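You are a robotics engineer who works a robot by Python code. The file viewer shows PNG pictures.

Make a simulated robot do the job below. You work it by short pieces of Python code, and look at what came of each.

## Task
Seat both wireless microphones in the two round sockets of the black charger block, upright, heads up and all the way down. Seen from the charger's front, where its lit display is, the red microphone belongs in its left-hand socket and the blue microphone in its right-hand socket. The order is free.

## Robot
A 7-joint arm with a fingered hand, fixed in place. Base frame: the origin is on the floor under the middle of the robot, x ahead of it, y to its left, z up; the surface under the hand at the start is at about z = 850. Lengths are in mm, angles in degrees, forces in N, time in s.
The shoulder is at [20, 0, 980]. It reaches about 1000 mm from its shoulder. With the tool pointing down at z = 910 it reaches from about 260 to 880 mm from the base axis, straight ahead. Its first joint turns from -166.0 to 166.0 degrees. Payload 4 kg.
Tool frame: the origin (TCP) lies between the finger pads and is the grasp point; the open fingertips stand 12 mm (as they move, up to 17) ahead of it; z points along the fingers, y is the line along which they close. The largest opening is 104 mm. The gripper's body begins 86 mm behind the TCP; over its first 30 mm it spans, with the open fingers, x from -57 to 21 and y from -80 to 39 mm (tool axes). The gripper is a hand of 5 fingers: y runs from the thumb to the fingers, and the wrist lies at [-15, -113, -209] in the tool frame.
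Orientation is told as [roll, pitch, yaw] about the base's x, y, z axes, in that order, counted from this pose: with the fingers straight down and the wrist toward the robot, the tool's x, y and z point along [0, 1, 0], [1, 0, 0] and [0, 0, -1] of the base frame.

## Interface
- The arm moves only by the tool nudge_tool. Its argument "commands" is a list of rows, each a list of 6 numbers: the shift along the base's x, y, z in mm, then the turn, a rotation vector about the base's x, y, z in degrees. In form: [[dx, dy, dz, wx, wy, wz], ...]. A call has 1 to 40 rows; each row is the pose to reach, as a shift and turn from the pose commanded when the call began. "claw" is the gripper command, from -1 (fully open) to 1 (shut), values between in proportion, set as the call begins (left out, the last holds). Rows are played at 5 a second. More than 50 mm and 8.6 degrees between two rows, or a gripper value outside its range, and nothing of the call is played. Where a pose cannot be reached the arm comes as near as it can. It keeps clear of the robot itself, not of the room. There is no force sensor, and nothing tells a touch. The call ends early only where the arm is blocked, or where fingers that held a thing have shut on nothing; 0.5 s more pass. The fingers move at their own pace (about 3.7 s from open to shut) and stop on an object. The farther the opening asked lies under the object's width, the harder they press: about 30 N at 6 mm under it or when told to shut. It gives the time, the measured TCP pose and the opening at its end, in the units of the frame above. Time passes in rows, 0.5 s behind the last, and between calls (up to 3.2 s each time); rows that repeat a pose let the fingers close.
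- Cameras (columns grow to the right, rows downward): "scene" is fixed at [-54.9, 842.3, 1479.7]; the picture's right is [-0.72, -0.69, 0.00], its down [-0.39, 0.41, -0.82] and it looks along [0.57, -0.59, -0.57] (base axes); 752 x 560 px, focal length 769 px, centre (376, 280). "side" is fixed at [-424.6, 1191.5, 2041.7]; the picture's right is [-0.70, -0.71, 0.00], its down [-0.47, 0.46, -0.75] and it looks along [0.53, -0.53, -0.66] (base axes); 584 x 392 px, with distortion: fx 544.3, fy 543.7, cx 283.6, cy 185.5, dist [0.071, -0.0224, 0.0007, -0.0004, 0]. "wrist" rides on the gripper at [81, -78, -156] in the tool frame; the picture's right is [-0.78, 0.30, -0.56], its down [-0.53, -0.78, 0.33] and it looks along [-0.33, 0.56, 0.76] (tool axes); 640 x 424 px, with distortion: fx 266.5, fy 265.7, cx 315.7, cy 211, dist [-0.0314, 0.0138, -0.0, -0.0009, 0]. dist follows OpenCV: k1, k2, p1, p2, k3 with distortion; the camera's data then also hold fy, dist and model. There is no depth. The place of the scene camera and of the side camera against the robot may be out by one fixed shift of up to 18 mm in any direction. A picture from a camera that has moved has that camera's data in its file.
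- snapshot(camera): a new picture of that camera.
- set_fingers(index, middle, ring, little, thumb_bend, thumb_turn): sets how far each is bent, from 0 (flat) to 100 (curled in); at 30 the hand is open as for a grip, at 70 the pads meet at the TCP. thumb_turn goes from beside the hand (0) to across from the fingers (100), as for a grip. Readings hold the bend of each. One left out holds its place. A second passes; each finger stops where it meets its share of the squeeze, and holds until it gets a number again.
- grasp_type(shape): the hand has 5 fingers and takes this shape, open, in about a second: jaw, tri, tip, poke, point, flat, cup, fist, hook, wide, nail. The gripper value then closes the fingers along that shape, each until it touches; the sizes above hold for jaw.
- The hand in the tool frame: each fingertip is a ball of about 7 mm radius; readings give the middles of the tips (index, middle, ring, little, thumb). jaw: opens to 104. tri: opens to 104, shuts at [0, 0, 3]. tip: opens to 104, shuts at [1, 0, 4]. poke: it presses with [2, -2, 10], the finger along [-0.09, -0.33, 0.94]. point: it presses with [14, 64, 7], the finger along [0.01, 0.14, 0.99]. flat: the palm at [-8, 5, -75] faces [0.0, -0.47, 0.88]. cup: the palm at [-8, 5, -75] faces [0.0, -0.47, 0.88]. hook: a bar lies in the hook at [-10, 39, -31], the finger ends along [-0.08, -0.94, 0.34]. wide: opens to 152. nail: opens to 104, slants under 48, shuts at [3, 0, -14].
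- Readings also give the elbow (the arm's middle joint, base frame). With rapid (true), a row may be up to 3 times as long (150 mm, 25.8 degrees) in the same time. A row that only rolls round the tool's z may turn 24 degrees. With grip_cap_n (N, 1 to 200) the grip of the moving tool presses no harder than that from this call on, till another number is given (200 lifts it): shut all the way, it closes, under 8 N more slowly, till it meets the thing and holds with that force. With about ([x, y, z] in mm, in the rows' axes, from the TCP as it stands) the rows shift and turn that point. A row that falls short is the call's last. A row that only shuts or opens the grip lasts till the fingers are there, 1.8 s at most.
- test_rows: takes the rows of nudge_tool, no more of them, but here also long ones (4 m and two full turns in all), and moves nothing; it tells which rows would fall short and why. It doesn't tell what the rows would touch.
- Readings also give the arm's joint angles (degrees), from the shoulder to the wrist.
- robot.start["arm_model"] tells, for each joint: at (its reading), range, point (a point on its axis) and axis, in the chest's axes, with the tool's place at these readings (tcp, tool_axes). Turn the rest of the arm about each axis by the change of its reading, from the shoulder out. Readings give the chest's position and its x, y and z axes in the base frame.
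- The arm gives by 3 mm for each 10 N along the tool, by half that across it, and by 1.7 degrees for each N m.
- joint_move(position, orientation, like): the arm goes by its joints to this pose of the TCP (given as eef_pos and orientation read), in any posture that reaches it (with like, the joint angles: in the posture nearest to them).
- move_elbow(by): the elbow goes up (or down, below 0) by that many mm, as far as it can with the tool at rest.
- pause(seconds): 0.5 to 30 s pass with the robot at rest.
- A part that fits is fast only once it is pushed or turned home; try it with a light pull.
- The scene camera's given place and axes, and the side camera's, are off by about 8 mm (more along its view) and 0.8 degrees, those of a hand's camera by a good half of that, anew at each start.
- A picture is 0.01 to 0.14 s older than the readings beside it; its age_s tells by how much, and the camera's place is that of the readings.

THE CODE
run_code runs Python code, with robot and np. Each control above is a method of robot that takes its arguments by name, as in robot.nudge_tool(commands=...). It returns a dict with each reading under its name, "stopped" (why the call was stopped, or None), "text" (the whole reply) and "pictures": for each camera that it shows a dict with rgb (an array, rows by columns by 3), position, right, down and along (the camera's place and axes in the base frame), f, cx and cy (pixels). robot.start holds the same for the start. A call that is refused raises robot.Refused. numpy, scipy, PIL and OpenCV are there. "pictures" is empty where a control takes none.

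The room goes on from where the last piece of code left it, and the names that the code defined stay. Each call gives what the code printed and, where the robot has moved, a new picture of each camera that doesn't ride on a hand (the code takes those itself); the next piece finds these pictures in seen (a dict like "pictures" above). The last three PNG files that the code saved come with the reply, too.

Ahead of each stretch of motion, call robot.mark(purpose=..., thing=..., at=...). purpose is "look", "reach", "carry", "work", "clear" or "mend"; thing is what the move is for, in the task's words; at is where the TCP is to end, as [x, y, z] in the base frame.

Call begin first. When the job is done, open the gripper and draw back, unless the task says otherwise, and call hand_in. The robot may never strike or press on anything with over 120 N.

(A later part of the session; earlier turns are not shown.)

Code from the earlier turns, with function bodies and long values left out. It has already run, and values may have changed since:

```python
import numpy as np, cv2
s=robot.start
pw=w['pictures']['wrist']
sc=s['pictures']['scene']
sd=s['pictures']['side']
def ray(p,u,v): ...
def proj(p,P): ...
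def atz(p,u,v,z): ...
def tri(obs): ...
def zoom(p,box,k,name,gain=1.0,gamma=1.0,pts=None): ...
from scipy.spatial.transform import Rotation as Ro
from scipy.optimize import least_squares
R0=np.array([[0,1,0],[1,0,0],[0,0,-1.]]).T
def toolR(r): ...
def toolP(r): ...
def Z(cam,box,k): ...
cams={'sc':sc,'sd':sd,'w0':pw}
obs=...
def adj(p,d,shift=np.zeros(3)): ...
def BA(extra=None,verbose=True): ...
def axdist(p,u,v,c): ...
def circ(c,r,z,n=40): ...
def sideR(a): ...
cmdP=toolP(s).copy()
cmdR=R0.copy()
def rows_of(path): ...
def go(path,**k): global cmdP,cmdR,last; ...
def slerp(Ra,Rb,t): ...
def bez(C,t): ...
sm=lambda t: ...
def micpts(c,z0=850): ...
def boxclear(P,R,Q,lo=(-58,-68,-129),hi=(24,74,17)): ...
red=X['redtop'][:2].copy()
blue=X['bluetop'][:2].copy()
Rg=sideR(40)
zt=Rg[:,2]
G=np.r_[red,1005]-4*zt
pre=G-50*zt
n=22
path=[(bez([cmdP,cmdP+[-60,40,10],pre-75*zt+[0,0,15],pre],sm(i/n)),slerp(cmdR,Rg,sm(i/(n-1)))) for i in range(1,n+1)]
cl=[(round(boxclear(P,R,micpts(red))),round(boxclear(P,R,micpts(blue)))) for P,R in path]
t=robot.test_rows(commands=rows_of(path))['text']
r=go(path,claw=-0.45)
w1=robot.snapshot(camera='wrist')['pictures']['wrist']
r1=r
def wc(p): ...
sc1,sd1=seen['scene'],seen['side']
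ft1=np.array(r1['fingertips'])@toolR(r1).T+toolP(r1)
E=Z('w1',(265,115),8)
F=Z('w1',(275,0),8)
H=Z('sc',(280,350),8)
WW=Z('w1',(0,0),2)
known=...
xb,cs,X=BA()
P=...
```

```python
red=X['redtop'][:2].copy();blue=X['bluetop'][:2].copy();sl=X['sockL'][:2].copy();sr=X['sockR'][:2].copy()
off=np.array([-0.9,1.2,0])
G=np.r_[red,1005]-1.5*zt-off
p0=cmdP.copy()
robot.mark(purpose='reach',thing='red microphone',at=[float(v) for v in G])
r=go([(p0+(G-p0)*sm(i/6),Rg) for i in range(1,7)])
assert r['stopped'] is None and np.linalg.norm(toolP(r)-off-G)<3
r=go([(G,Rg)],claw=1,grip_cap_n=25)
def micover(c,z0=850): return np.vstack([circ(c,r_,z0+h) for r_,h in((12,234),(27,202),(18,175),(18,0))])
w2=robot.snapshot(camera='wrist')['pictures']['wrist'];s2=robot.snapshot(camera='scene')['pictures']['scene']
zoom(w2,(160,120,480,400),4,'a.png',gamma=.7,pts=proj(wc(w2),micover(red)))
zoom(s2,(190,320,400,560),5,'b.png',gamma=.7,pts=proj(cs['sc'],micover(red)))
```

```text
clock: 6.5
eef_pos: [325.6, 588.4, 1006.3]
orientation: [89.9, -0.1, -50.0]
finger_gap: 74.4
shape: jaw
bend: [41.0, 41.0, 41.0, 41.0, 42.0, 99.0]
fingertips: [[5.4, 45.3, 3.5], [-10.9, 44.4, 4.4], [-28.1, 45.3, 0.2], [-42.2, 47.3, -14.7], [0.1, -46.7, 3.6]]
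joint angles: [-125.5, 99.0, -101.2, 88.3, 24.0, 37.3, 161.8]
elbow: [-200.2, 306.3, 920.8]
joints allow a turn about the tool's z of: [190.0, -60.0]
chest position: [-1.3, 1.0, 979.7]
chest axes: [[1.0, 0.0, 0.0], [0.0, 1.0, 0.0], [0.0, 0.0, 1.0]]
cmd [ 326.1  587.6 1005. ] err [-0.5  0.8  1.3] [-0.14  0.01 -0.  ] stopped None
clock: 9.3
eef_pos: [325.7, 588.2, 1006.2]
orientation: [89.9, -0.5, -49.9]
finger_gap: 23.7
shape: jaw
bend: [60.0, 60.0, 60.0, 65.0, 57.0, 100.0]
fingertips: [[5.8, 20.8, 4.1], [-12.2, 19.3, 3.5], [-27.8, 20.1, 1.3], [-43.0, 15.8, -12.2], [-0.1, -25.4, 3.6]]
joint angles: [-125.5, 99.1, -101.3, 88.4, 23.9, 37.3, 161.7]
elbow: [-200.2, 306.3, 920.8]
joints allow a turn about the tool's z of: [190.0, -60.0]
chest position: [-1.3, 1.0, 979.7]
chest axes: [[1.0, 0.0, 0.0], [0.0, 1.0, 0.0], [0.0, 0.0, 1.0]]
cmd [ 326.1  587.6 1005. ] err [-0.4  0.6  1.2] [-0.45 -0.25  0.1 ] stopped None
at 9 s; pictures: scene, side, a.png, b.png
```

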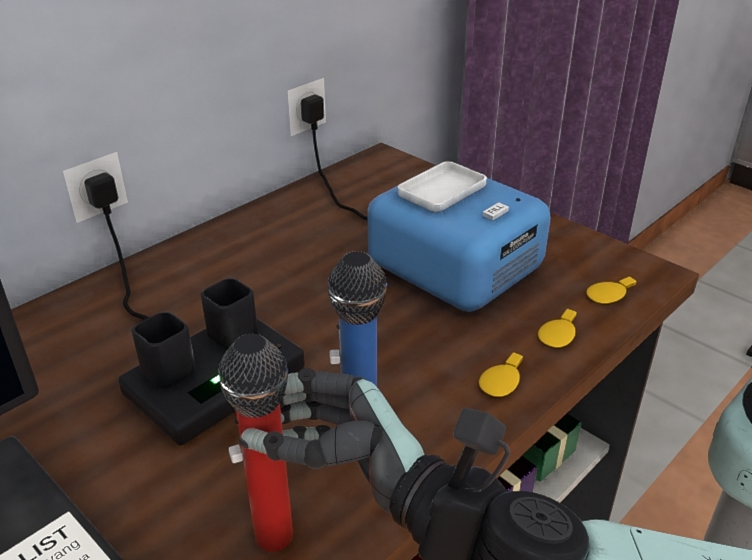

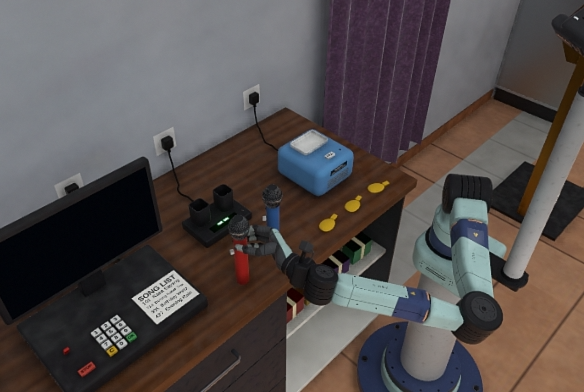

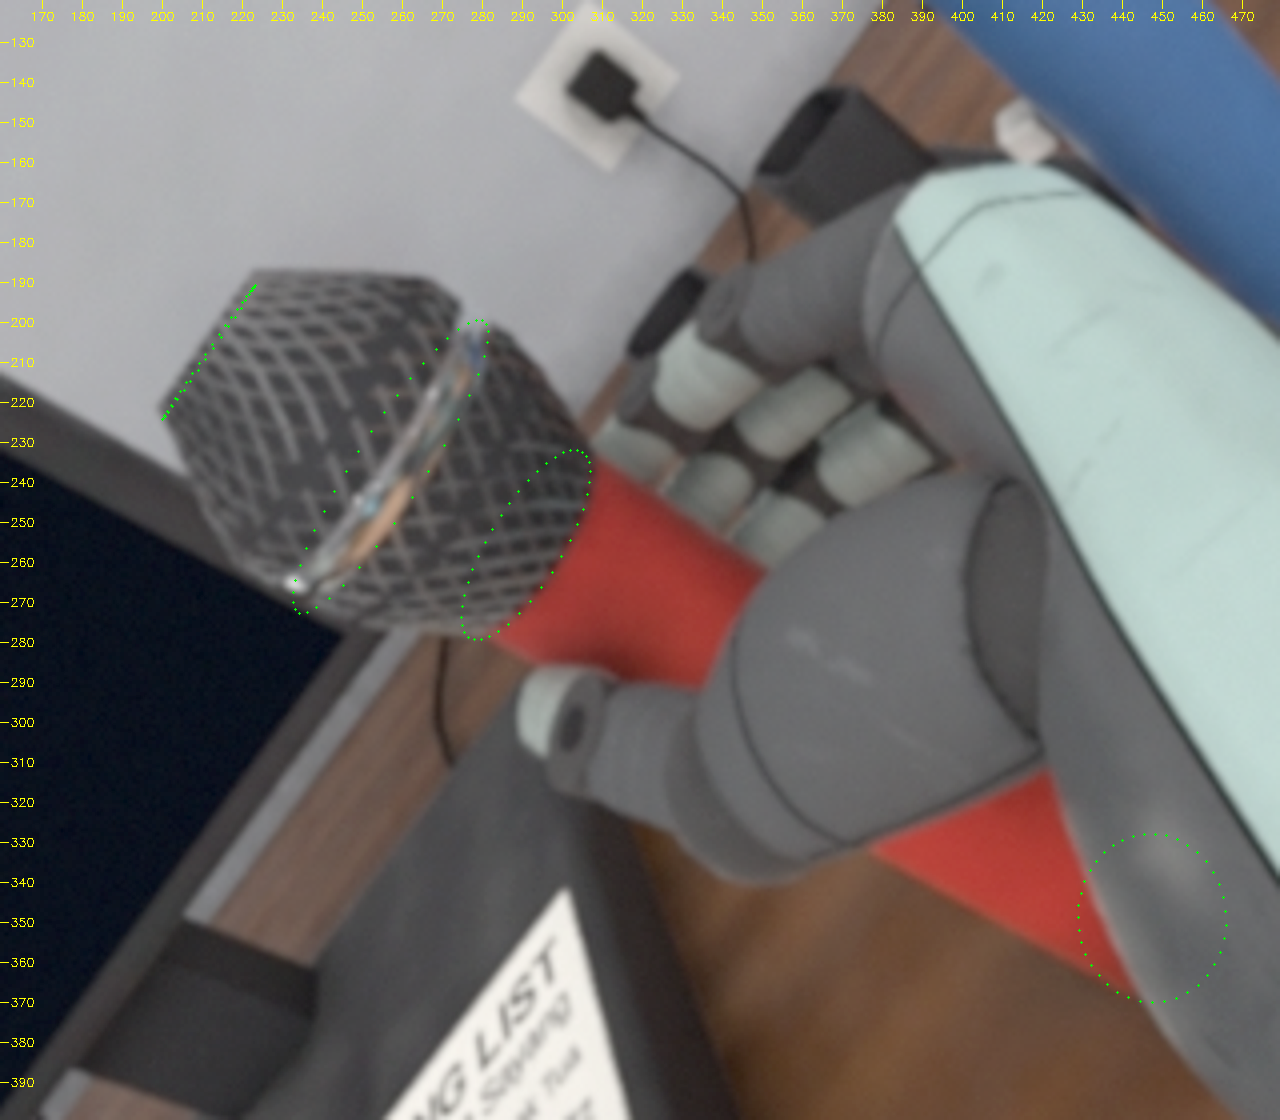

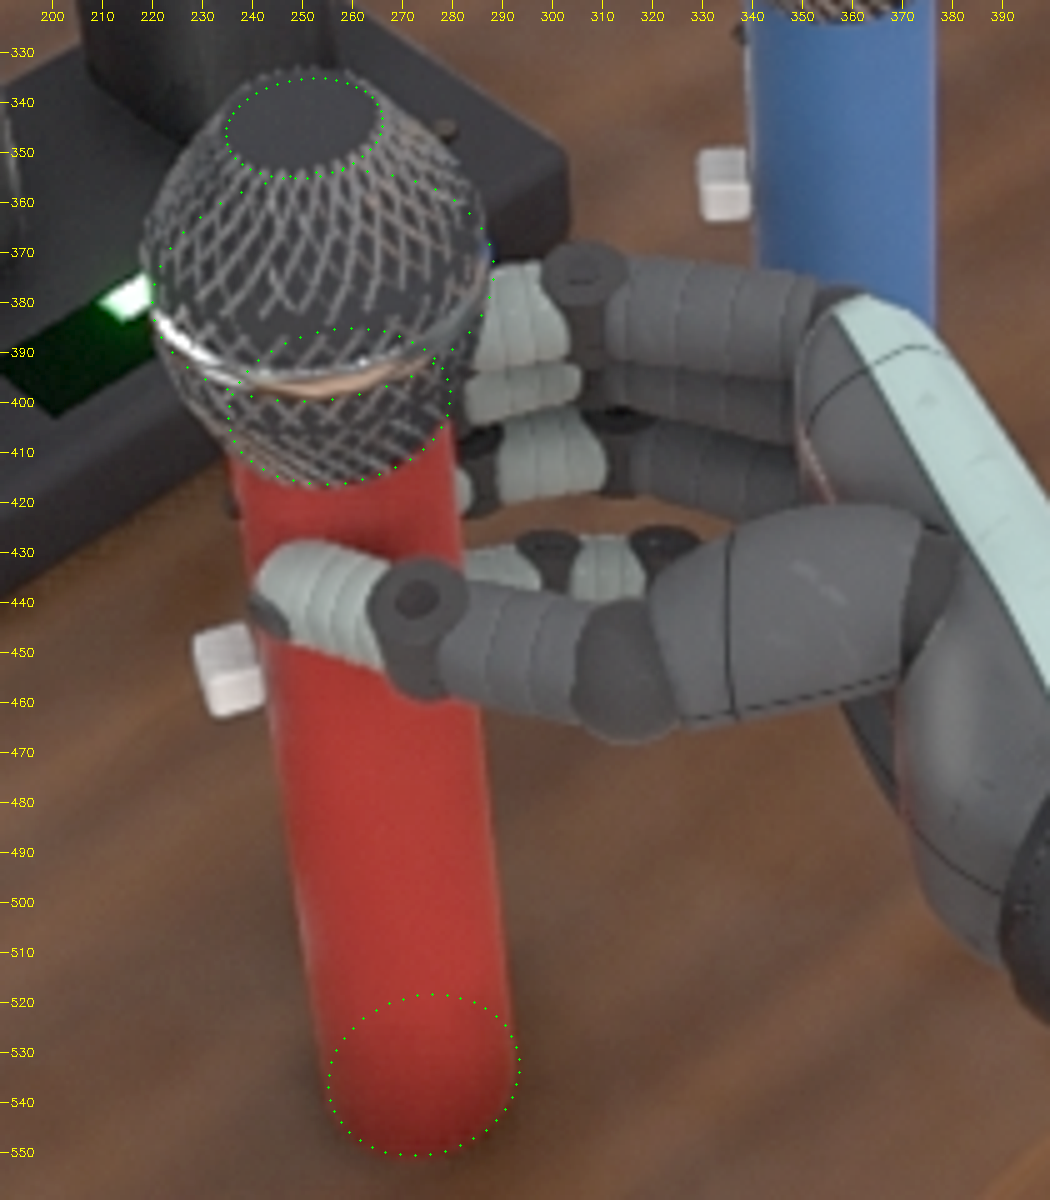

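```python
robot.mark(purpose='carry',thing='red microphone',at=[float(sl[0]),float(sl[1]),1033.])
p0=cmdP.copy()
r=go([(p0+np.array([0,0,60])*sm(i/7),Rg) for i in range(1,8)])
w3=robot.snapshot(camera='wrist')['pictures']['wrist'];s3=robot.snapshot(camera='scene')['pictures']['scene']
zoom(w3,(160,120,480,424),4,'a.png',gamma=.7,pts=proj(wc(w3),micover(red,910)))
zoom(s3,(170,260,400,530),4,'b.png',gamma=.7,pts=proj(cs['sc'],micover(red,910)))
```

```text
clock: 11.1
eef_pos: [326.7, 586.4, 1065.9]
orientation: [90.0, -0.2, -50.0]
finger_gap: 23.4
shape: jaw
bend: [60.0, 61.0, 61.0, 66.0, 57.0, 100.0]
fingertips: [[5.8, 20.8, 4.1], [-11.3, 19.9, 4.0], [-27.6, 18.6, -0.5], [-42.6, 15.0, -13.1], [-0.1, -24.7, 2.8]]
joint angles: [-125.0, 92.9, -103.9, 87.6, 22.2, 37.5, 156.8]
elbow: [-197.5, 310.4, 957.4]
joints allow a turn about the tool's z of: [190.0, -60.0]
chest position: [-1.3, 1.0, 979.7]
chest axes: [[1.0, 0.0, 0.0], [0.0, 1.0, -0.0001], [0.0, 0.0001, 1.0]]
cmd [ 326.1  587.6 1065. ] err [ 0.6 -1.2  0.9] [-0.15 -0.13  0.  ] stopped None
at 11 s; pictures: scene, side, a.png, b.png
```

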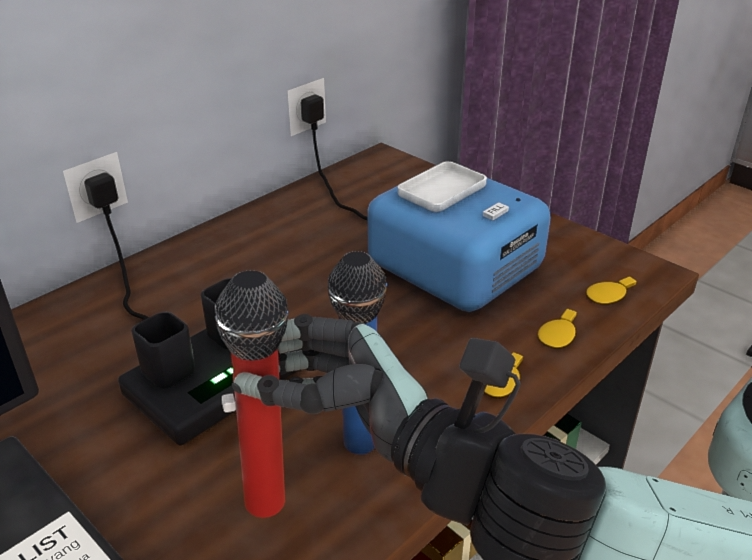

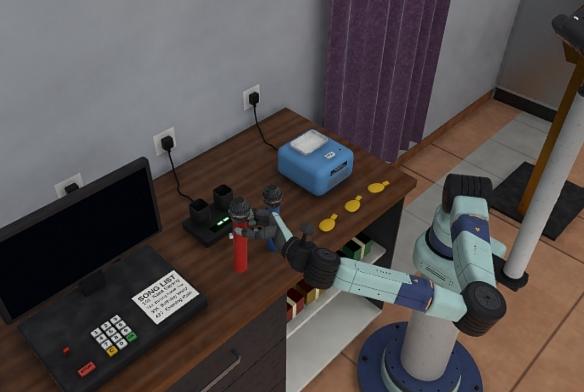

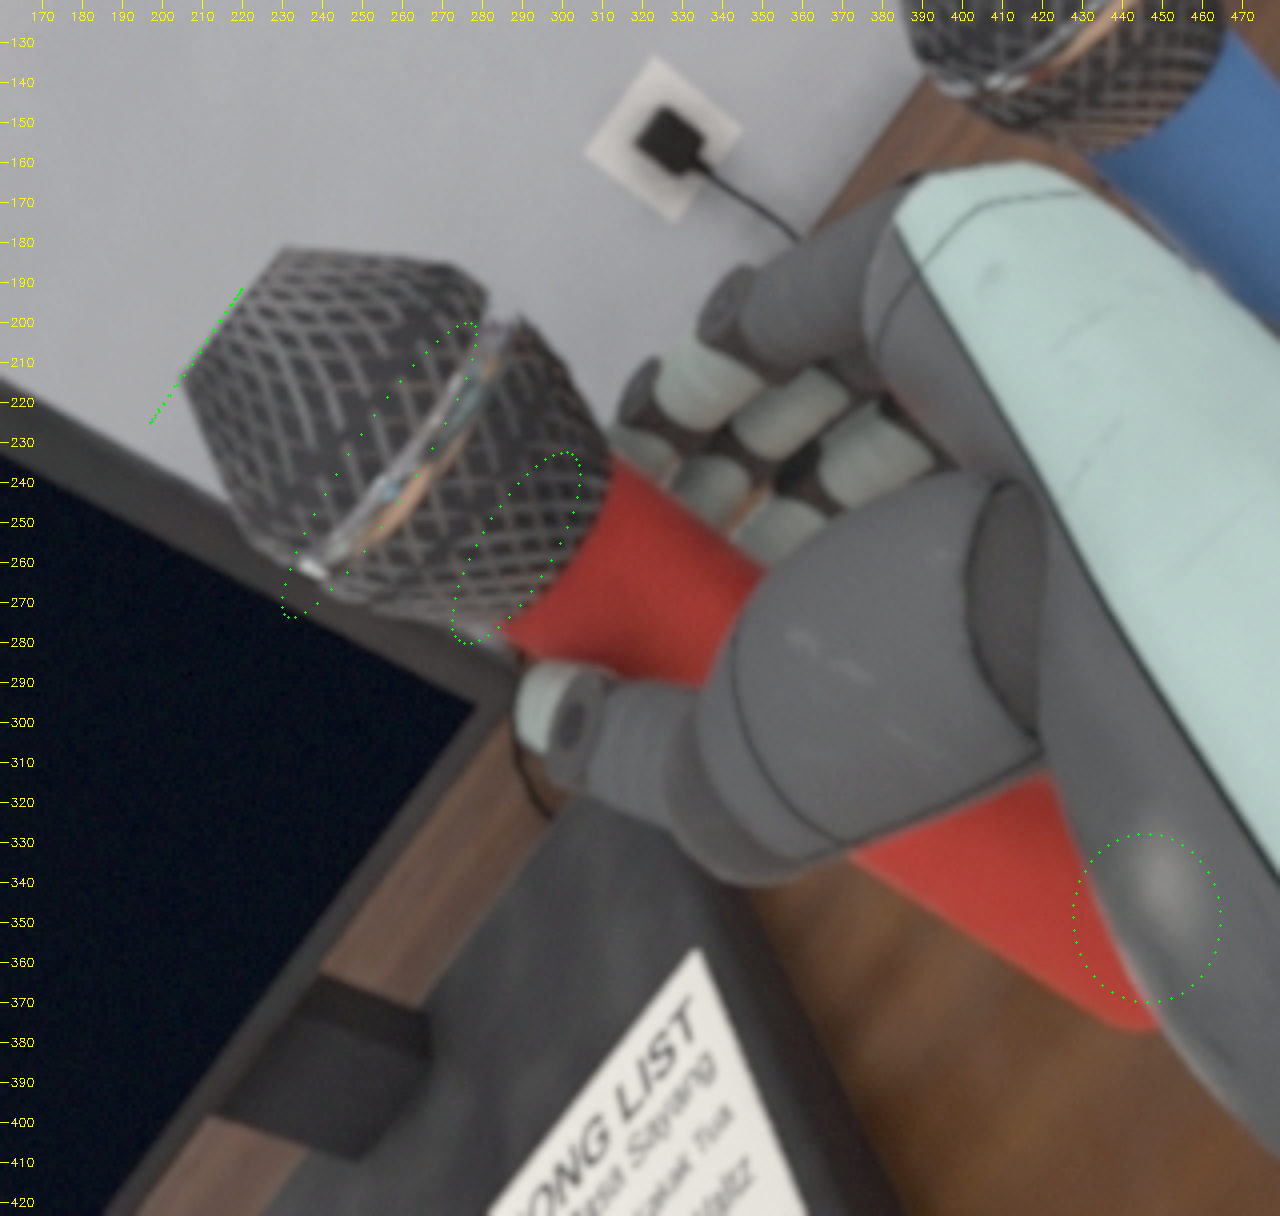

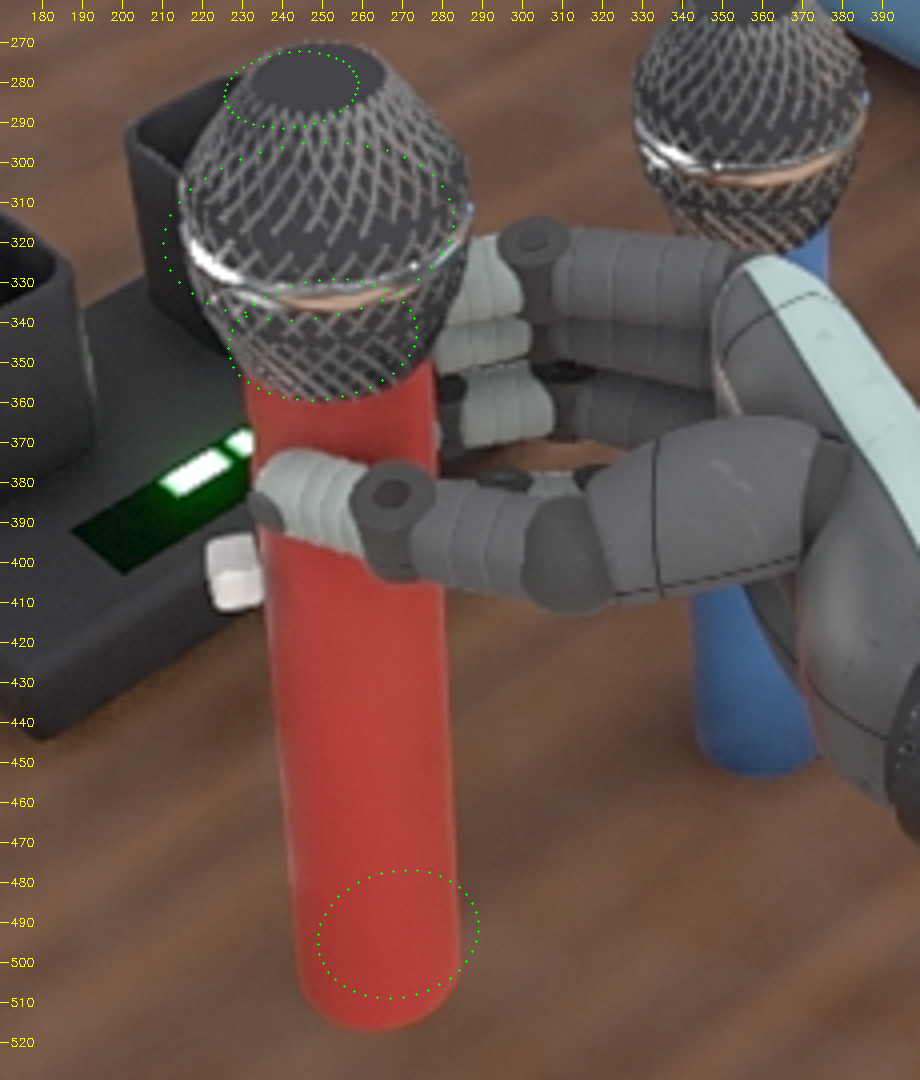

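```python
from scipy.ndimage import map_coordinates, gaussian_filter1d
L=235.;RB=17.9
def axis_of(x):
    a=np.array([x[3],x[4],1.]);return a/np.linalg.norm(a)
def sil(p,x,hs,arc):
    a=axis_of(x);b=x[:3]-L*a
    v=p['position']-b;v=v-a*(v@a);d=np.linalg.norm(v);v/=d;w=np.cross(a,v);ph=np.arccos(RB/d)
    P=[];T=[];I=[]
    for sg,hh in zip((-1,1),hs):
        for h in hh:
            P.append(b+a*h+RB*(v*np.cos(ph)+sg*w*np.sin(ph)));T.append(a);I.append(b+a*h)
    for t in np.radians(arc):
        P.append(b+(RB-.3)*(v*np.cos(t)+w*np.sin(t)));T.append(-v*np.sin(t)+w*np.cos(t));I.append(b+a*5)
    P,T,I=map(np.array,(P,T,I))
    u=proj(p,P);t=proj(p,P+T)-u;n=np.c_[t[:,1],-t[:,0]];n/=np.linalg.norm(n,axis=1)[:,None]
    n*=np.sign(((u-proj(p,I))*n).sum(1))[:,None]
    return u,n
def feat(rgb,col):
    a=rgb.astype(float);return a[...,0]-.8*a[...,1] if col=='red' else a[...,2]-.8*a[...,0]
def fitmic(col,views,tops,x0):
    x=np.array(x0,float)
    for rng in(9,4,3):
        E=[]
        for p,rgb,hs,arc in views:
            u,n=sil(p,x,hs,arc);ts=np.arange(-rng-2,rng+2.01,.1);f=feat(rgb,col);e=[];ok=[]
            for ui,ni in zip(u,n):
                q=ui+ts[:,None]*ni;g=-gaussian_filter1d(map_coordinates(f,[q[:,1]-.5,q[:,0]-.5],order=1),8,order=1)[20:-20]
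                j=g.argmax();e.append(q[20+j]);ok.append(g[j]*10>5)
            E.append((np.array(e),np.array(ok)))
        def res(x):
            r=[]
            for (p,rgb,hs,arc),(e,ok) in zip(views,E):
                u,n=sil(p,x,hs,arc);r.append(((e-u)*n).sum(1)[ok])
            for p,u,v in tops:r.append((proj(p,x[:3])[0]-[u,v])*2)
            return np.concatenate(r)
        o=least_squares(res,x,loss='cauchy',f_scale=1.,x_scale=[1,1,1,.005,.005]);x=o.x
    a=axis_of(x)
    print('top',x[:3].round(1),'bottom',(x[:3]-L*a).round(1),'tilt',np.degrees(x[3:]).round(2),'med res',np.median(np.abs(o.fun)).round(2),'top res',(o.fun[len(o.fun)-2*len(tops):]/2).round(1))
    return x,E
def micover2(x):
    a=axis_of(x);Rr=Ro.align_vectors([a],[[0,0,1]])[0].as_matrix()
    return micover((0,0),-234.5)@Rr.T+x[:3]
hs=np.arange(5,100,5);arc=np.arange(-70,71,10)
print('check, standing:')
fitmic('red',[(cs['sc'],sc['rgb'],(hs,hs),arc),(cs['sd'],sd['rgb'],(hs,hs),arc),(cs['w0'],pw['rgb'],(hs,hs),arc)],[(cs['sc'],)+obs['redtop'][0][1:],(cs['w1'],193,228)],[*red,1084,0,0])
r3=r
views=[(cs['sc'],s3['rgb'],(hs,hs),arc),(cs['sd'],seen['side']['rgb'],(hs,hs),arc),(wc(w3),w3['rgb'],(np.arange(5,85,5),[]),[])]
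xm,E=fitmic('red',views,[(cs['sc'],170+318/4,260+78/4),(wc(w3),160+233/4,120+312/4)],[red[0]+2,red[1]-6,1144,.03,-.07])
zoom(w3,(160,120,480,424),4,'a.png',gamma=.7,pts=np.vstack([proj(wc(w3),micover2(xm)),E[2][0]]))
zoom(s3,(170,260,400,530),4,'b.png',gamma=.7,pts=np.vstack([proj(cs['sc'],micover2(xm)),E[0][0]]))
def inhand(x,r):
    a=axis_of(x);return toolR(r).T@(x[:3]-L*a-toolP(r)),toolR(r).T@a
bt,at=inhand(xm,r3);print(bt,at)
```

```text
check, standing:
top [ 326.9  589.5 1083.5] bottom [326.5 589.6 848.5] tilt [ 0.1  -0.04] med res 0.2 top res [-0.   0.4  1.1 -0.2]
top [ 330.3  580.6 1139.5] bottom [324.2 596.6 905.2] tilt [ 1.5  -3.92] med res 0.2 top res [ 0.1 -0.1  6.2  0.9]
[-160.70505651   -9.98038141    4.62698006] [ 0.99708184  0.07253154 -0.02381126]
at 11 s; pictures: a.png, b.png
```

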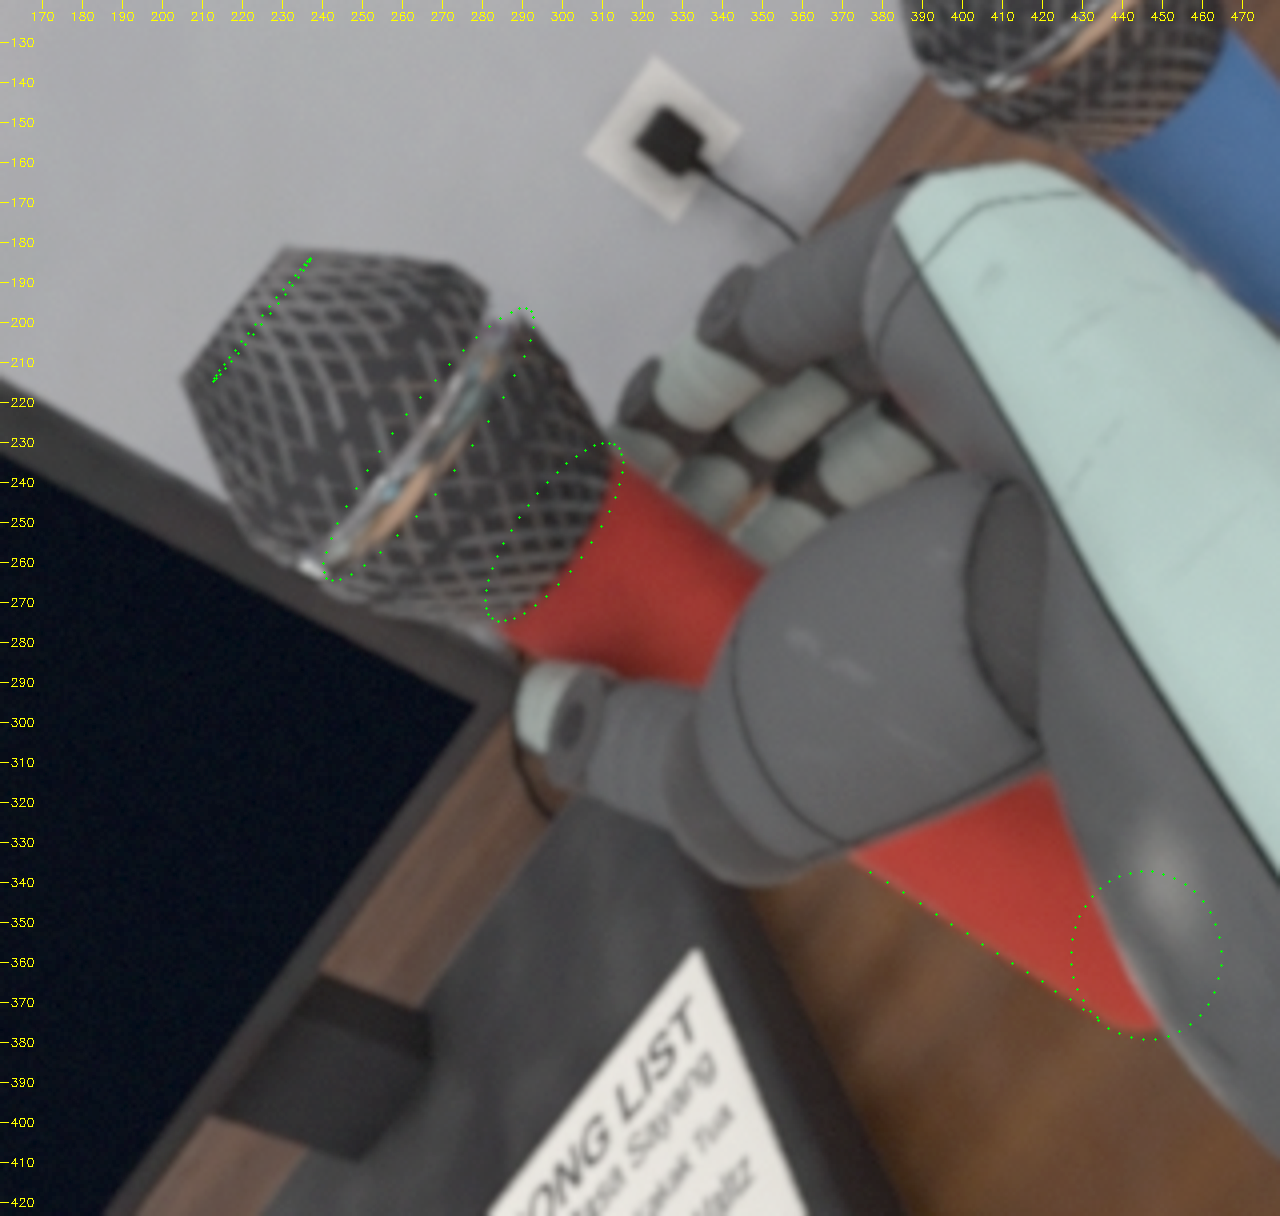

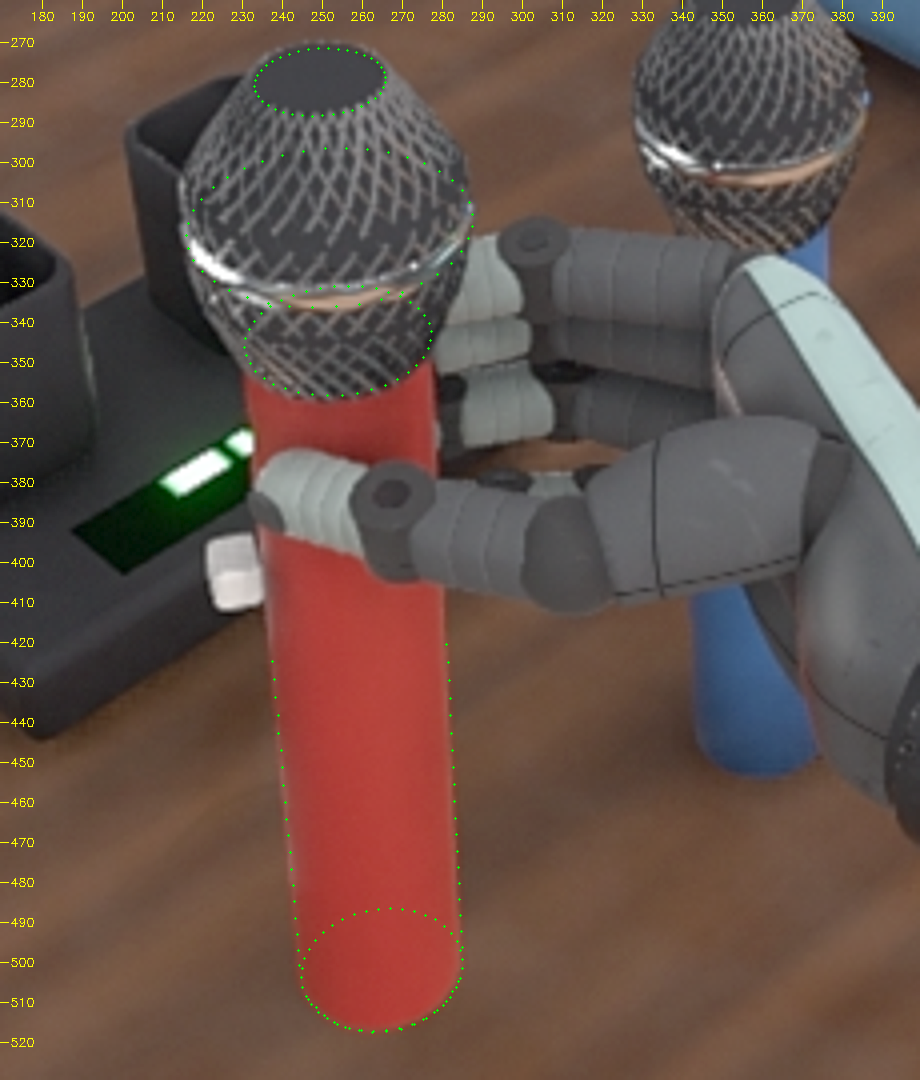

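```python
def fitmic(col,views,tops,x0,sig=1.0):
    x=np.r_[np.array(x0,float)[:5],0,0,0]
    def sh(p,x):
        if abs(p['f']-266.5)<1: p=dict(p);p['position']=p['position']+x[5:8]
        return p
    for rng in(8,4,3):
        E=[]
        for p,rgb,hs,arc in views:
            u,n=sil(sh(p,x),x,hs,arc);ts=np.arange(-rng-2,rng+2.01,.1);f=feat(rgb,col);e=[];ok=[]
            for ui,ni in zip(u,n):
                q=ui+ts[:,None]*ni;g=-gaussian_filter1d(map_coordinates(f,[q[:,1]-.5,q[:,0]-.5],order=1),8,order=1)[20:-20]
                j=g.argmax();e.append(q[20+j]);ok.append(g[j]*10>5)
            E.append((np.array(e),np.array(ok)))
        def res(x):
            r=[]
            for (p,rgb,hs,arc),(e,ok) in zip(views,E):
                u,n=sil(sh(p,x),x,hs,arc);d=((e-u)*n).sum(1)[ok];r.append(.7*np.sign(d)*np.sqrt(np.log1p(d*d)))
            r.append(x[5:8]/sig)
            for p,u,v in tops:r.append((proj(sh(p,x),x[:3])[0]-[u,v])*2)
            return np.concatenate(r)
        o=least_squares(res,x,x_scale=[1,1,1,.005,.005,1,1,1]);x=o.x
    a=axis_of(x)
    print('top',x[:3].round(1),'bottom',(x[:3]-L*a).round(1),'tilt',np.degrees(x[3:5]).round(2),'dP',x[5:].round(1),'med res',np.median(np.abs(o.fun)).round(2),'top res',(o.fun[len(o.fun)-2*len(tops):]/2).round(1))
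    return x,E
def inhand(x,r):
    a=axis_of(x);return toolR(r).T@(x[:3]-L*a-toolP(r)-x[5:8]),toolR(r).T@a
def incmd(x):
    a=axis_of(x);return cmdR.T@(x[:3]-L*a-cmdP),cmdR.T@a
xm,E=fitmic('red',views,[(cs['sc'],170+318/4,260+78/4),(wc(w3),160+233/4,120+312/4)],xm)
print(inhand(xm,r3));bt,at=incmd(xm);print(bt,at)
def upright(R,at): return Ro.align_vectors([[0,0,1]],[R@at])[0].as_matrix()@R
def segd(Q,a,b):
    a=np.array(a,float);b=np.array(b,float);t=np.clip((Q-a)@(b-a)/((b-a)@(b-a)),0,1);return np.linalg.norm(Q-a-t[:,None]*(b-a),axis=1).min()
def handclear(P,R,Q,tip=25):
    q=(Q-P)@R;d=[]
    for x_ in(10,-8,-28,-46):
        d+=[segd(q,(x_,tip,4),(x_,tip+22,-28))-11,segd(q,(x_,tip+22,-28),(x_,48,-66))-14,segd(q,(x_,48,-66),(x_*.7-5,-25,-105))-18]
    d+=[segd(q,(0,-tip,4),(0,-tip-10,-45))-12,segd(q,(0,-tip-10,-45),(0,-20,-95))-20,segd(q,(-15,-45,-119),(-15,-113,-209))-48,segd(q,(81,-78,-156),(81,-79,-157))-30]
    return min(d)
for ang in(40,30):
    Rp=upright(sideR(ang),at);hov=np.r_[sl,942+18]-Rp@bt
    n=16
    path=[(bez([cmdP,cmdP+[15,0,65],hov+[-70,25,18],hov],sm(i/n)),slerp(cmdR,Rp,sm(i/(n-2)))) for i in range(1,n+1)]
    print(ang,hov,[(round(handclear(P,R,micpts(blue))),round(boxclear(P,R,micpts(blue)))) for P,R in path])
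    print([(P+R@[-15,-113,-209]).round() for P,R in path[-8:]])
    print(robot.test_rows(commands=rows_of(path))['text'])
    print('seated',handclear(hov-[0,0,90],Rp,micpts(blue)),handclear(hov-[0,0,50],Rp,micpts(blue)))
```

```text
top [ 327.2  582.9 1142.1] bottom [323.  597.3 907.6] tilt [ 1.02 -3.52] dP [-0.5  1.4 -0.7] med res 0.14 top res [-0.1  0.1  0.2 -0. ]
(array([-157.58945605,   -9.88088722,    3.68390678]), array([ 0.99774739,  0.06191118, -0.02582921]))
[-157.44839308   -9.45983464    3.86751402] [ 0.99795742  0.05842802 -0.02582921]
40 [ 563.79599256  544.23062779 1117.77940688] [(29, 21), (29, 19), (24, 16), (20, 9), (12, 0), (10, 0), (15, 0), (23, 0), (23, 2), (17, 20), (11, 34), (5, 46), (0, 55), (-5, 61), (-8, 65), (-9, 66)]
[array([ 220.,  522., 1110.]), array([ 247.,  517., 1111.]), array([ 272.,  512., 1110.]), array([ 293.,  507., 1108.]), array([ 310.,  502., 1106.]), array([ 322.,  499., 1104.]), array([ 329.,  496., 1102.]), array([ 331.,  495., 1102.])]
every row is in reach
fingertips at the last pose, as now bent (base frame): [[580.0, 533.0, 1125.0], [579.0, 532.0, 1108.0], [577.0, 529.0, 1092.0], [564.0, 522.0, 1077.0], [551.0, 565.0, 1117.0]]
seated -18.50702050797151 -27.813509772191715
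30 [ 563.78229549  544.17684159 1117.77940688] [(29, 21), (29, 20), (26, 17), (22, 12), (15, 4), (11, 0), (15, 0), (23, 0), (34, 1), (31, 17), (30, 35), (28, 48), (26, 59), (23, 67), (21, 72), (20, 74)]
[array([ 215.,  551., 1110.]), array([ 242.,  550., 1111.]), array([ 267.,  548., 1110.]), array([ 288.,  545., 1108.]), array([ 305.,  543., 1106.]), array([ 317.,  540., 1104.]), array([ 324.,  537., 1102.]), array([ 326.,  537., 1102.])]
every row is in reach
fingertips at the last pose, as now bent (base frame): [[577.0, 530.0, 1125.0], [577.0, 530.0, 1108.0], [574.0, 527.0, 1092.0], [560.0, 523.0, 1077.0], [555.0, 567.0, 1117.0]]
seated 17.870834169748534 8.484622886162441
at 11 s; pictures: scene, side
```

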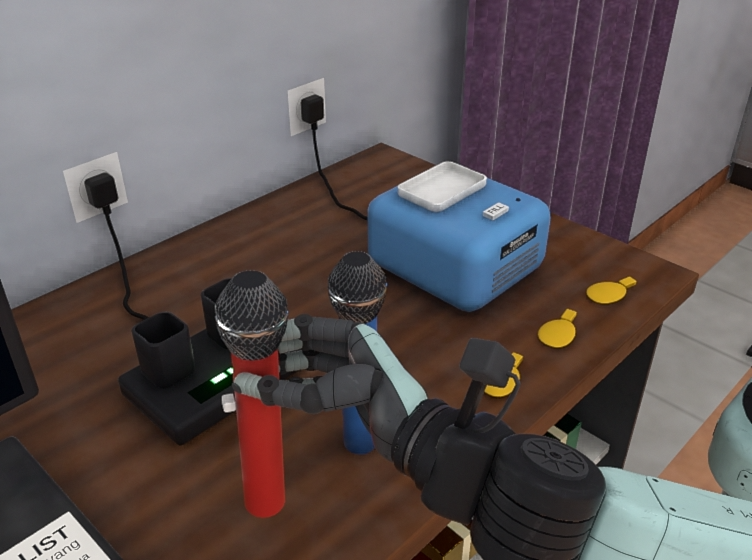

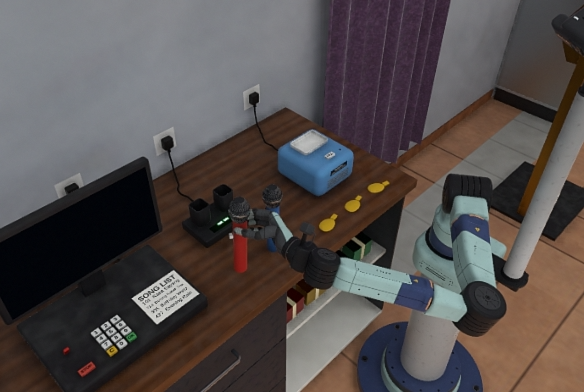

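```python
am=s['arm_model'];Q0=np.array(am['at']);PT=np.array(am['point'])+[0,0,980];AX=np.array(am['axis']);AX/=np.linalg.norm(AX,axis=1)[:,None]
def fk(q):
    R=np.eye(3);t=np.zeros(3);ps=[];ax=[]
    for i in range(7):
        p=R@PT[i]+t;a=R@AX[i];ps.append(p);ax.append(a)
        Ri=Ro.from_rotvec(a*np.radians(q[i]-Q0[i])).as_matrix();R=Ri@R;t=Ri@(t-p)+p
    return R@(np.array(am['tcp'])+[0,0,980])+t,R@R0,np.array(ps),np.array(ax)
def ik(q,P,R):
    q=np.array(q,float)
    for _ in range(30):
        p,Rr,ps,ax=fk(q);e=np.r_[(P-p)/300,Ro.from_matrix(R@Rr.T).as_rotvec()]
        J=np.vstack([np.cross(ax,p-ps).T/300,ax.T]);q+=np.degrees(np.linalg.pinv(J)@e)*.5
    return q
print(fk(last['joint angles'])[0],fk(last['joint angles'])[2][3])
def check(path,Qs,tip=25,every=1):
    q=np.array(last['joint angles']);m=1e9
    for i,(P,R) in enumerate(path):
        q=ik(q,P,R);ps=fk(q)[2]
        c=[(round(handclear(P,R,Q,tip)),round(segd(Q,ps[3],ps[5])-52)) for Q in Qs];m=min(m,np.min(c))
        if i%every==0 or i==len(path)-1: print(P.round(),q.round(),'elbow',ps[3].round(),c)
    return m
for ang in(20,12):
    Rp=upright(sideR(ang),at);hov=np.r_[sl,942+18]-Rp@bt
    n=16
    path=[(bez([cmdP,cmdP+[15,10,65],hov+[-60,50,18],hov],sm(i/n)),slerp(cmdR,Rp,sm(i/(n-3)))) for i in range(1,n+1)]
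    print(ang);check(path+[(hov-[0,0,d],Rp) for d in(30,60,90)],[micpts(blue)])
    print(robot.test_rows(commands=rows_of(path+[(hov-[0,0,95],Rp)]))['text'])
```

```text
[ 325.80516622  586.50626558 1065.89263538] [-197.65942613  310.9151578   960.85631592]
20
[ 327.  588. 1067.] [-125.   93. -104.   87.   22.   38.  157.] elbow [-196.  312.  961.] [(30, 195)]
[ 329.  589. 1073.] [-124.   92. -105.   86.   22.   39.  157.] elbow [-192.  315.  964.] [(31, 196)]
[ 334.  590. 1082.] [-123.   92. -105.   84.   21.   41.  157.] elbow [-185.  320.  969.] [(29, 195)]
[ 343.  591. 1091.] [-121.   91. -106.   81.   20.   44.  156.] elbow [-174.  327.  974.] [(28, 191)]
[ 357.  592. 1101.] [-118.   90. -107.   78.   19.   46.  156.] elbow [-159.  335.  980.] [(24, 184)]
[ 377.  592. 1110.] [-115.   89. -107.   75.   19.   48.  156.] elbow [-139.  345.  986.] [(23, 174)]
[ 401.  591. 1117.] [-111.   88. -107.   71.   18.   50.  156.] elbow [-116.  355.  992.] [(27, 161)]
[ 428.  588. 1123.] [-107.   88. -107.   67.   18.   52.  156.] elbow [-90. 363. 996.] [(35, 146)]
[ 456.  584. 1126.] [-103.   87. -107.   64.   17.   53.  156.] elbow [ -63.  370. 1000.] [(49, 130)]
[ 484.  579. 1127.] [ -99.   87. -107.   61.   17.   54.  157.] elbow [ -38.  375. 1002.] [(62, 113)]
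[ 509.  572. 1126.] [ -95.   86. -107.   58.   17.   55.  157.] elbow [ -16.  378. 1003.] [(61, 96)]
[ 529.  564. 1124.] [ -93.   86. -107.   57.   17.   55.  157.] elbow [   0.  379. 1004.] [(61, 80)]
[ 545.  557. 1122.] [ -91.   87. -107.   56.   17.   54.  157.] elbow [  11.  379. 1003.] [(58, 66)]
[ 555.  550. 1120.] [ -91.   87. -106.   57.   17.   52.  157.] elbow [  16.  379. 1002.] [(55, 56)]
[ 562.  546. 1118.] [ -90.   87. -106.   57.   17.   52.  157.] elbow [  19.  379. 1002.] [(52, 49)]
[ 564.  544. 1118.] [ -90.   87. -106.   57.   18.   51.  157.] elbow [  20.  379. 1002.] [(51, 47)]
[ 564.  544. 1088.] [ -91.   90. -106.   59.   18.   50.  160.] elbow [ 16. 380. 983.] [(43, 42)]
[ 564.  544. 1058.] [ -91.   92. -105.   60.   19.   50.  162.] elbow [ 13. 380. 964.] [(42, 45)]
[ 564.  544. 1028.] [ -91.   95. -104.   61.   19.   50.  164.] elbow [ 12. 378. 946.] [(49, 52)]
every row is in reach
fingertips at the last pose, as now bent (base frame): [[575.0, 528.0, 1030.0], [574.0, 528.0, 1013.0], [570.0, 525.0, 997.0], [557.0, 524.0, 982.0], [559.0, 568.0, 1022.0]]
12
[ 327.  588. 1067.] [-125.   93. -104.   87.   22.   38.  157.] elbow [-195.  312.  961.] [(30, 196)]
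[ 329.  589. 1073.] [-124.   93. -105.   85.   22.   40.  157.] elbow [-191.  316.  963.] [(32, 197)]
[ 334.  590. 1082.] [-122.   92. -106.   83.   21.   43.  157.] elbow [-182.  321.  967.] [(31, 197)]
[ 343.  591. 1091.] [-120.   91. -106.   80.   20.   47.  157.] elbow [-170.  329.  973.] [(30, 195)]
[ 357.  592. 1101.] [-117.   90. -107.   76.   19.   50.  157.] elbow [-152.  339.  978.] [(27, 190)]
[ 377.  592. 1110.] [-113.   89. -108.   71.   18.   54.  157.] elbow [-129.  349.  985.] [(26, 182)]
[ 401.  591. 1117.] [-109.   88. -108.   66.   17.   57.  158.] elbow [-102.  360.  990.] [(29, 172)]
[ 428.  588. 1123.] [-104.   88. -108.   61.   16.   60.  158.] elbow [-72. 368. 996.] [(36, 159)]
[ 456.  584. 1126.] [ -99.   87. -108.   56.   16.   63.  159.] elbow [ -41.  374. 1000.] [(48, 143)]
[ 484.  579. 1127.] [ -95.   86. -108.   52.   16.   66.  159.] elbow [ -12.  378. 1004.] [(63, 125)]
[ 509.  572. 1126.] [ -91.   86. -108.   48.   15.   68.  160.] elbow [  14.  379. 1006.] [(76, 107)]
[ 529.  564. 1124.] [ -88.   86. -108.   46.   15.   68.  160.] elbow [  32.  379. 1006.] [(77, 90)]
[ 545.  557. 1122.] [ -86.   86. -108.   45.   15.   67.  160.] elbow [  43.  378. 1006.] [(77, 76)]
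[ 555.  550. 1120.] [ -86.   86. -107.   46.   16.   66.  160.] elbow [  48.  378. 1005.] [(75, 66)]
[ 562.  546. 1118.] [ -85.   86. -107.   46.   16.   65.  160.] elbow [  51.  378. 1004.] [(73, 60)]
[ 564.  544. 1118.] [ -85.   86. -107.   47.   16.   65.  160.] elbow [  51.  378. 1003.] [(73, 58)]
[ 564.  544. 1088.] [ -86.   89. -107.   48.   16.   64.  162.] elbow [ 46. 379. 986.] [(65, 57)]
[ 564.  544. 1058.] [ -87.   92. -106.   50.   17.   64.  164.] elbow [ 43. 379. 968.] [(64, 61)]
[ 564.  544. 1028.] [ -87.   94. -106.   50.   17.   63.  167.] elbow [ 40. 378. 951.] [(71, 67)]
every row is in reach
fingertips at the last pose, as now bent (base frame): [[572.0, 526.0, 1030.0], [572.0, 526.0, 1013.0], [567.0, 524.0, 997.0], [554.0, 525.0, 982.0], [562.0, 569.0, 1022.0]]
at 11 s; pictures: scene, side
```

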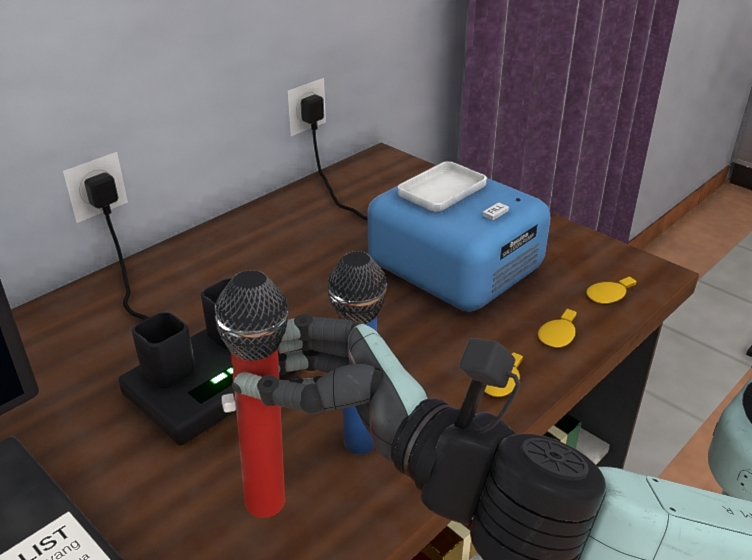

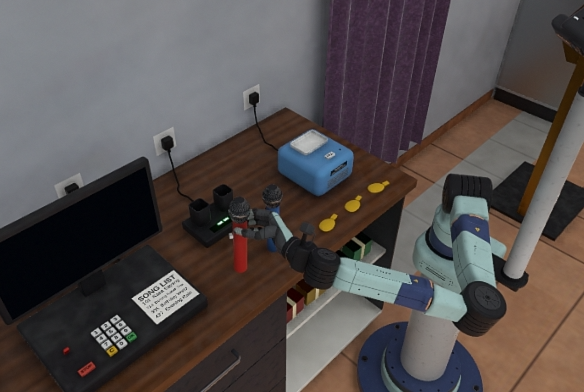

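```python
Rp=upright(sideR(19),at);hov=np.r_[sl,942+16]-Rp@bt
n=18
path=[(bez([cmdP,cmdP+[15,20,65],hov+[-60,55,18],hov],sm(i/n)),slerp(cmdR,Rp,sm(i/(n-4)))) for i in range(1,n+1)]
assert check(path,[micpts(blue)],every=6)>22
robot.mark(purpose='carry',thing='red microphone',at=[float(sl[0]),float(sl[1]),1035.])
r=go(path)
def snaps():
    return [robot.snapshot(camera=c)['pictures'][c] for c in('wrist','scene','side')]
def predx():
    a=cmdR@at;b=cmdP+cmdR@bt;return np.r_[b+L*a,a[:2]/a[2]]
def sq(c,z,h=21.5,rr=10):
    o=[]
    for k,(sx,sy) in enumerate(((1,1),(-1,1),(-1,-1),(1,-1))):
        for t in np.radians(np.linspace(0,90,6)+90*k): o.append([c[0]+sx*(h-rr)+rr*np.cos(t),c[1]+sy*(h-rr)+rr*np.sin(t),z])
    return np.array(o)
w4,s4,d4=snaps();xp=predx()
P=np.vstack([micover2(xp),sq(sl,942.1),sq(sr,942.1)])
zoom(w4,(180,150,540,424),3,'a.png',gamma=.6,pts=proj(wc(w4),P))
zoom(s4,(70,60,270,400),4,'b.png',gamma=.6,pts=proj(cs['sc'],P))
```

```text
[ 327.  588. 1067.] [-125.   93. -104.   87.   22.   38.  157.] elbow [-196.  312.  961.] [(30, 195)]
[ 382.  597. 1111.] [-113.   89. -107.   72.   18.   51.  157.] elbow [-128.  350.  987.] [(29, 177)]
[ 521.  570. 1123.] [ -93.   87. -107.   55.   17.   58.  158.] elbow [   0.  379. 1003.] [(66, 90)]
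[ 564.  544. 1116.] [ -90.   87. -106.   56.   17.   53.  158.] elbow [  23.  379. 1000.] [(53, 48)]
clock: 14.9
eef_pos: [563.6, 544.5, 1117.1]
orientation: [88.6, -3.1, -70.7]
finger_gap: 22.8
shape: jaw
bend: [60.0, 60.0, 61.0, 66.0, 57.0, 100.0]
fingertips: [[5.8, 20.8, 4.1], [-11.3, 19.9, 4.0], [-28.6, 18.9, 1.3], [-43.0, 15.0, -12.0], [-0.1, -24.7, 2.8]]
joint angles: [-89.7, 86.6, -105.7, 56.6, 16.7, 52.5, 158.3]
elbow: [23.2, 379.5, 1001.0]
joints allow a turn about the tool's z of: [60.0, -90.0]
chest position: [-1.3, 1.1, 979.7]
chest axes: [[1.0, 0.0, 0.0], [0.0, 1.0, -0.0001], [0.0, 0.0001, 1.0]]
cmd [ 563.8  544.1 1115.8] err [-0.2  0.4  1.3] [0.26 0.   0.26] stopped None
at 15 s; pictures: scene, side, a.png, b.png
```

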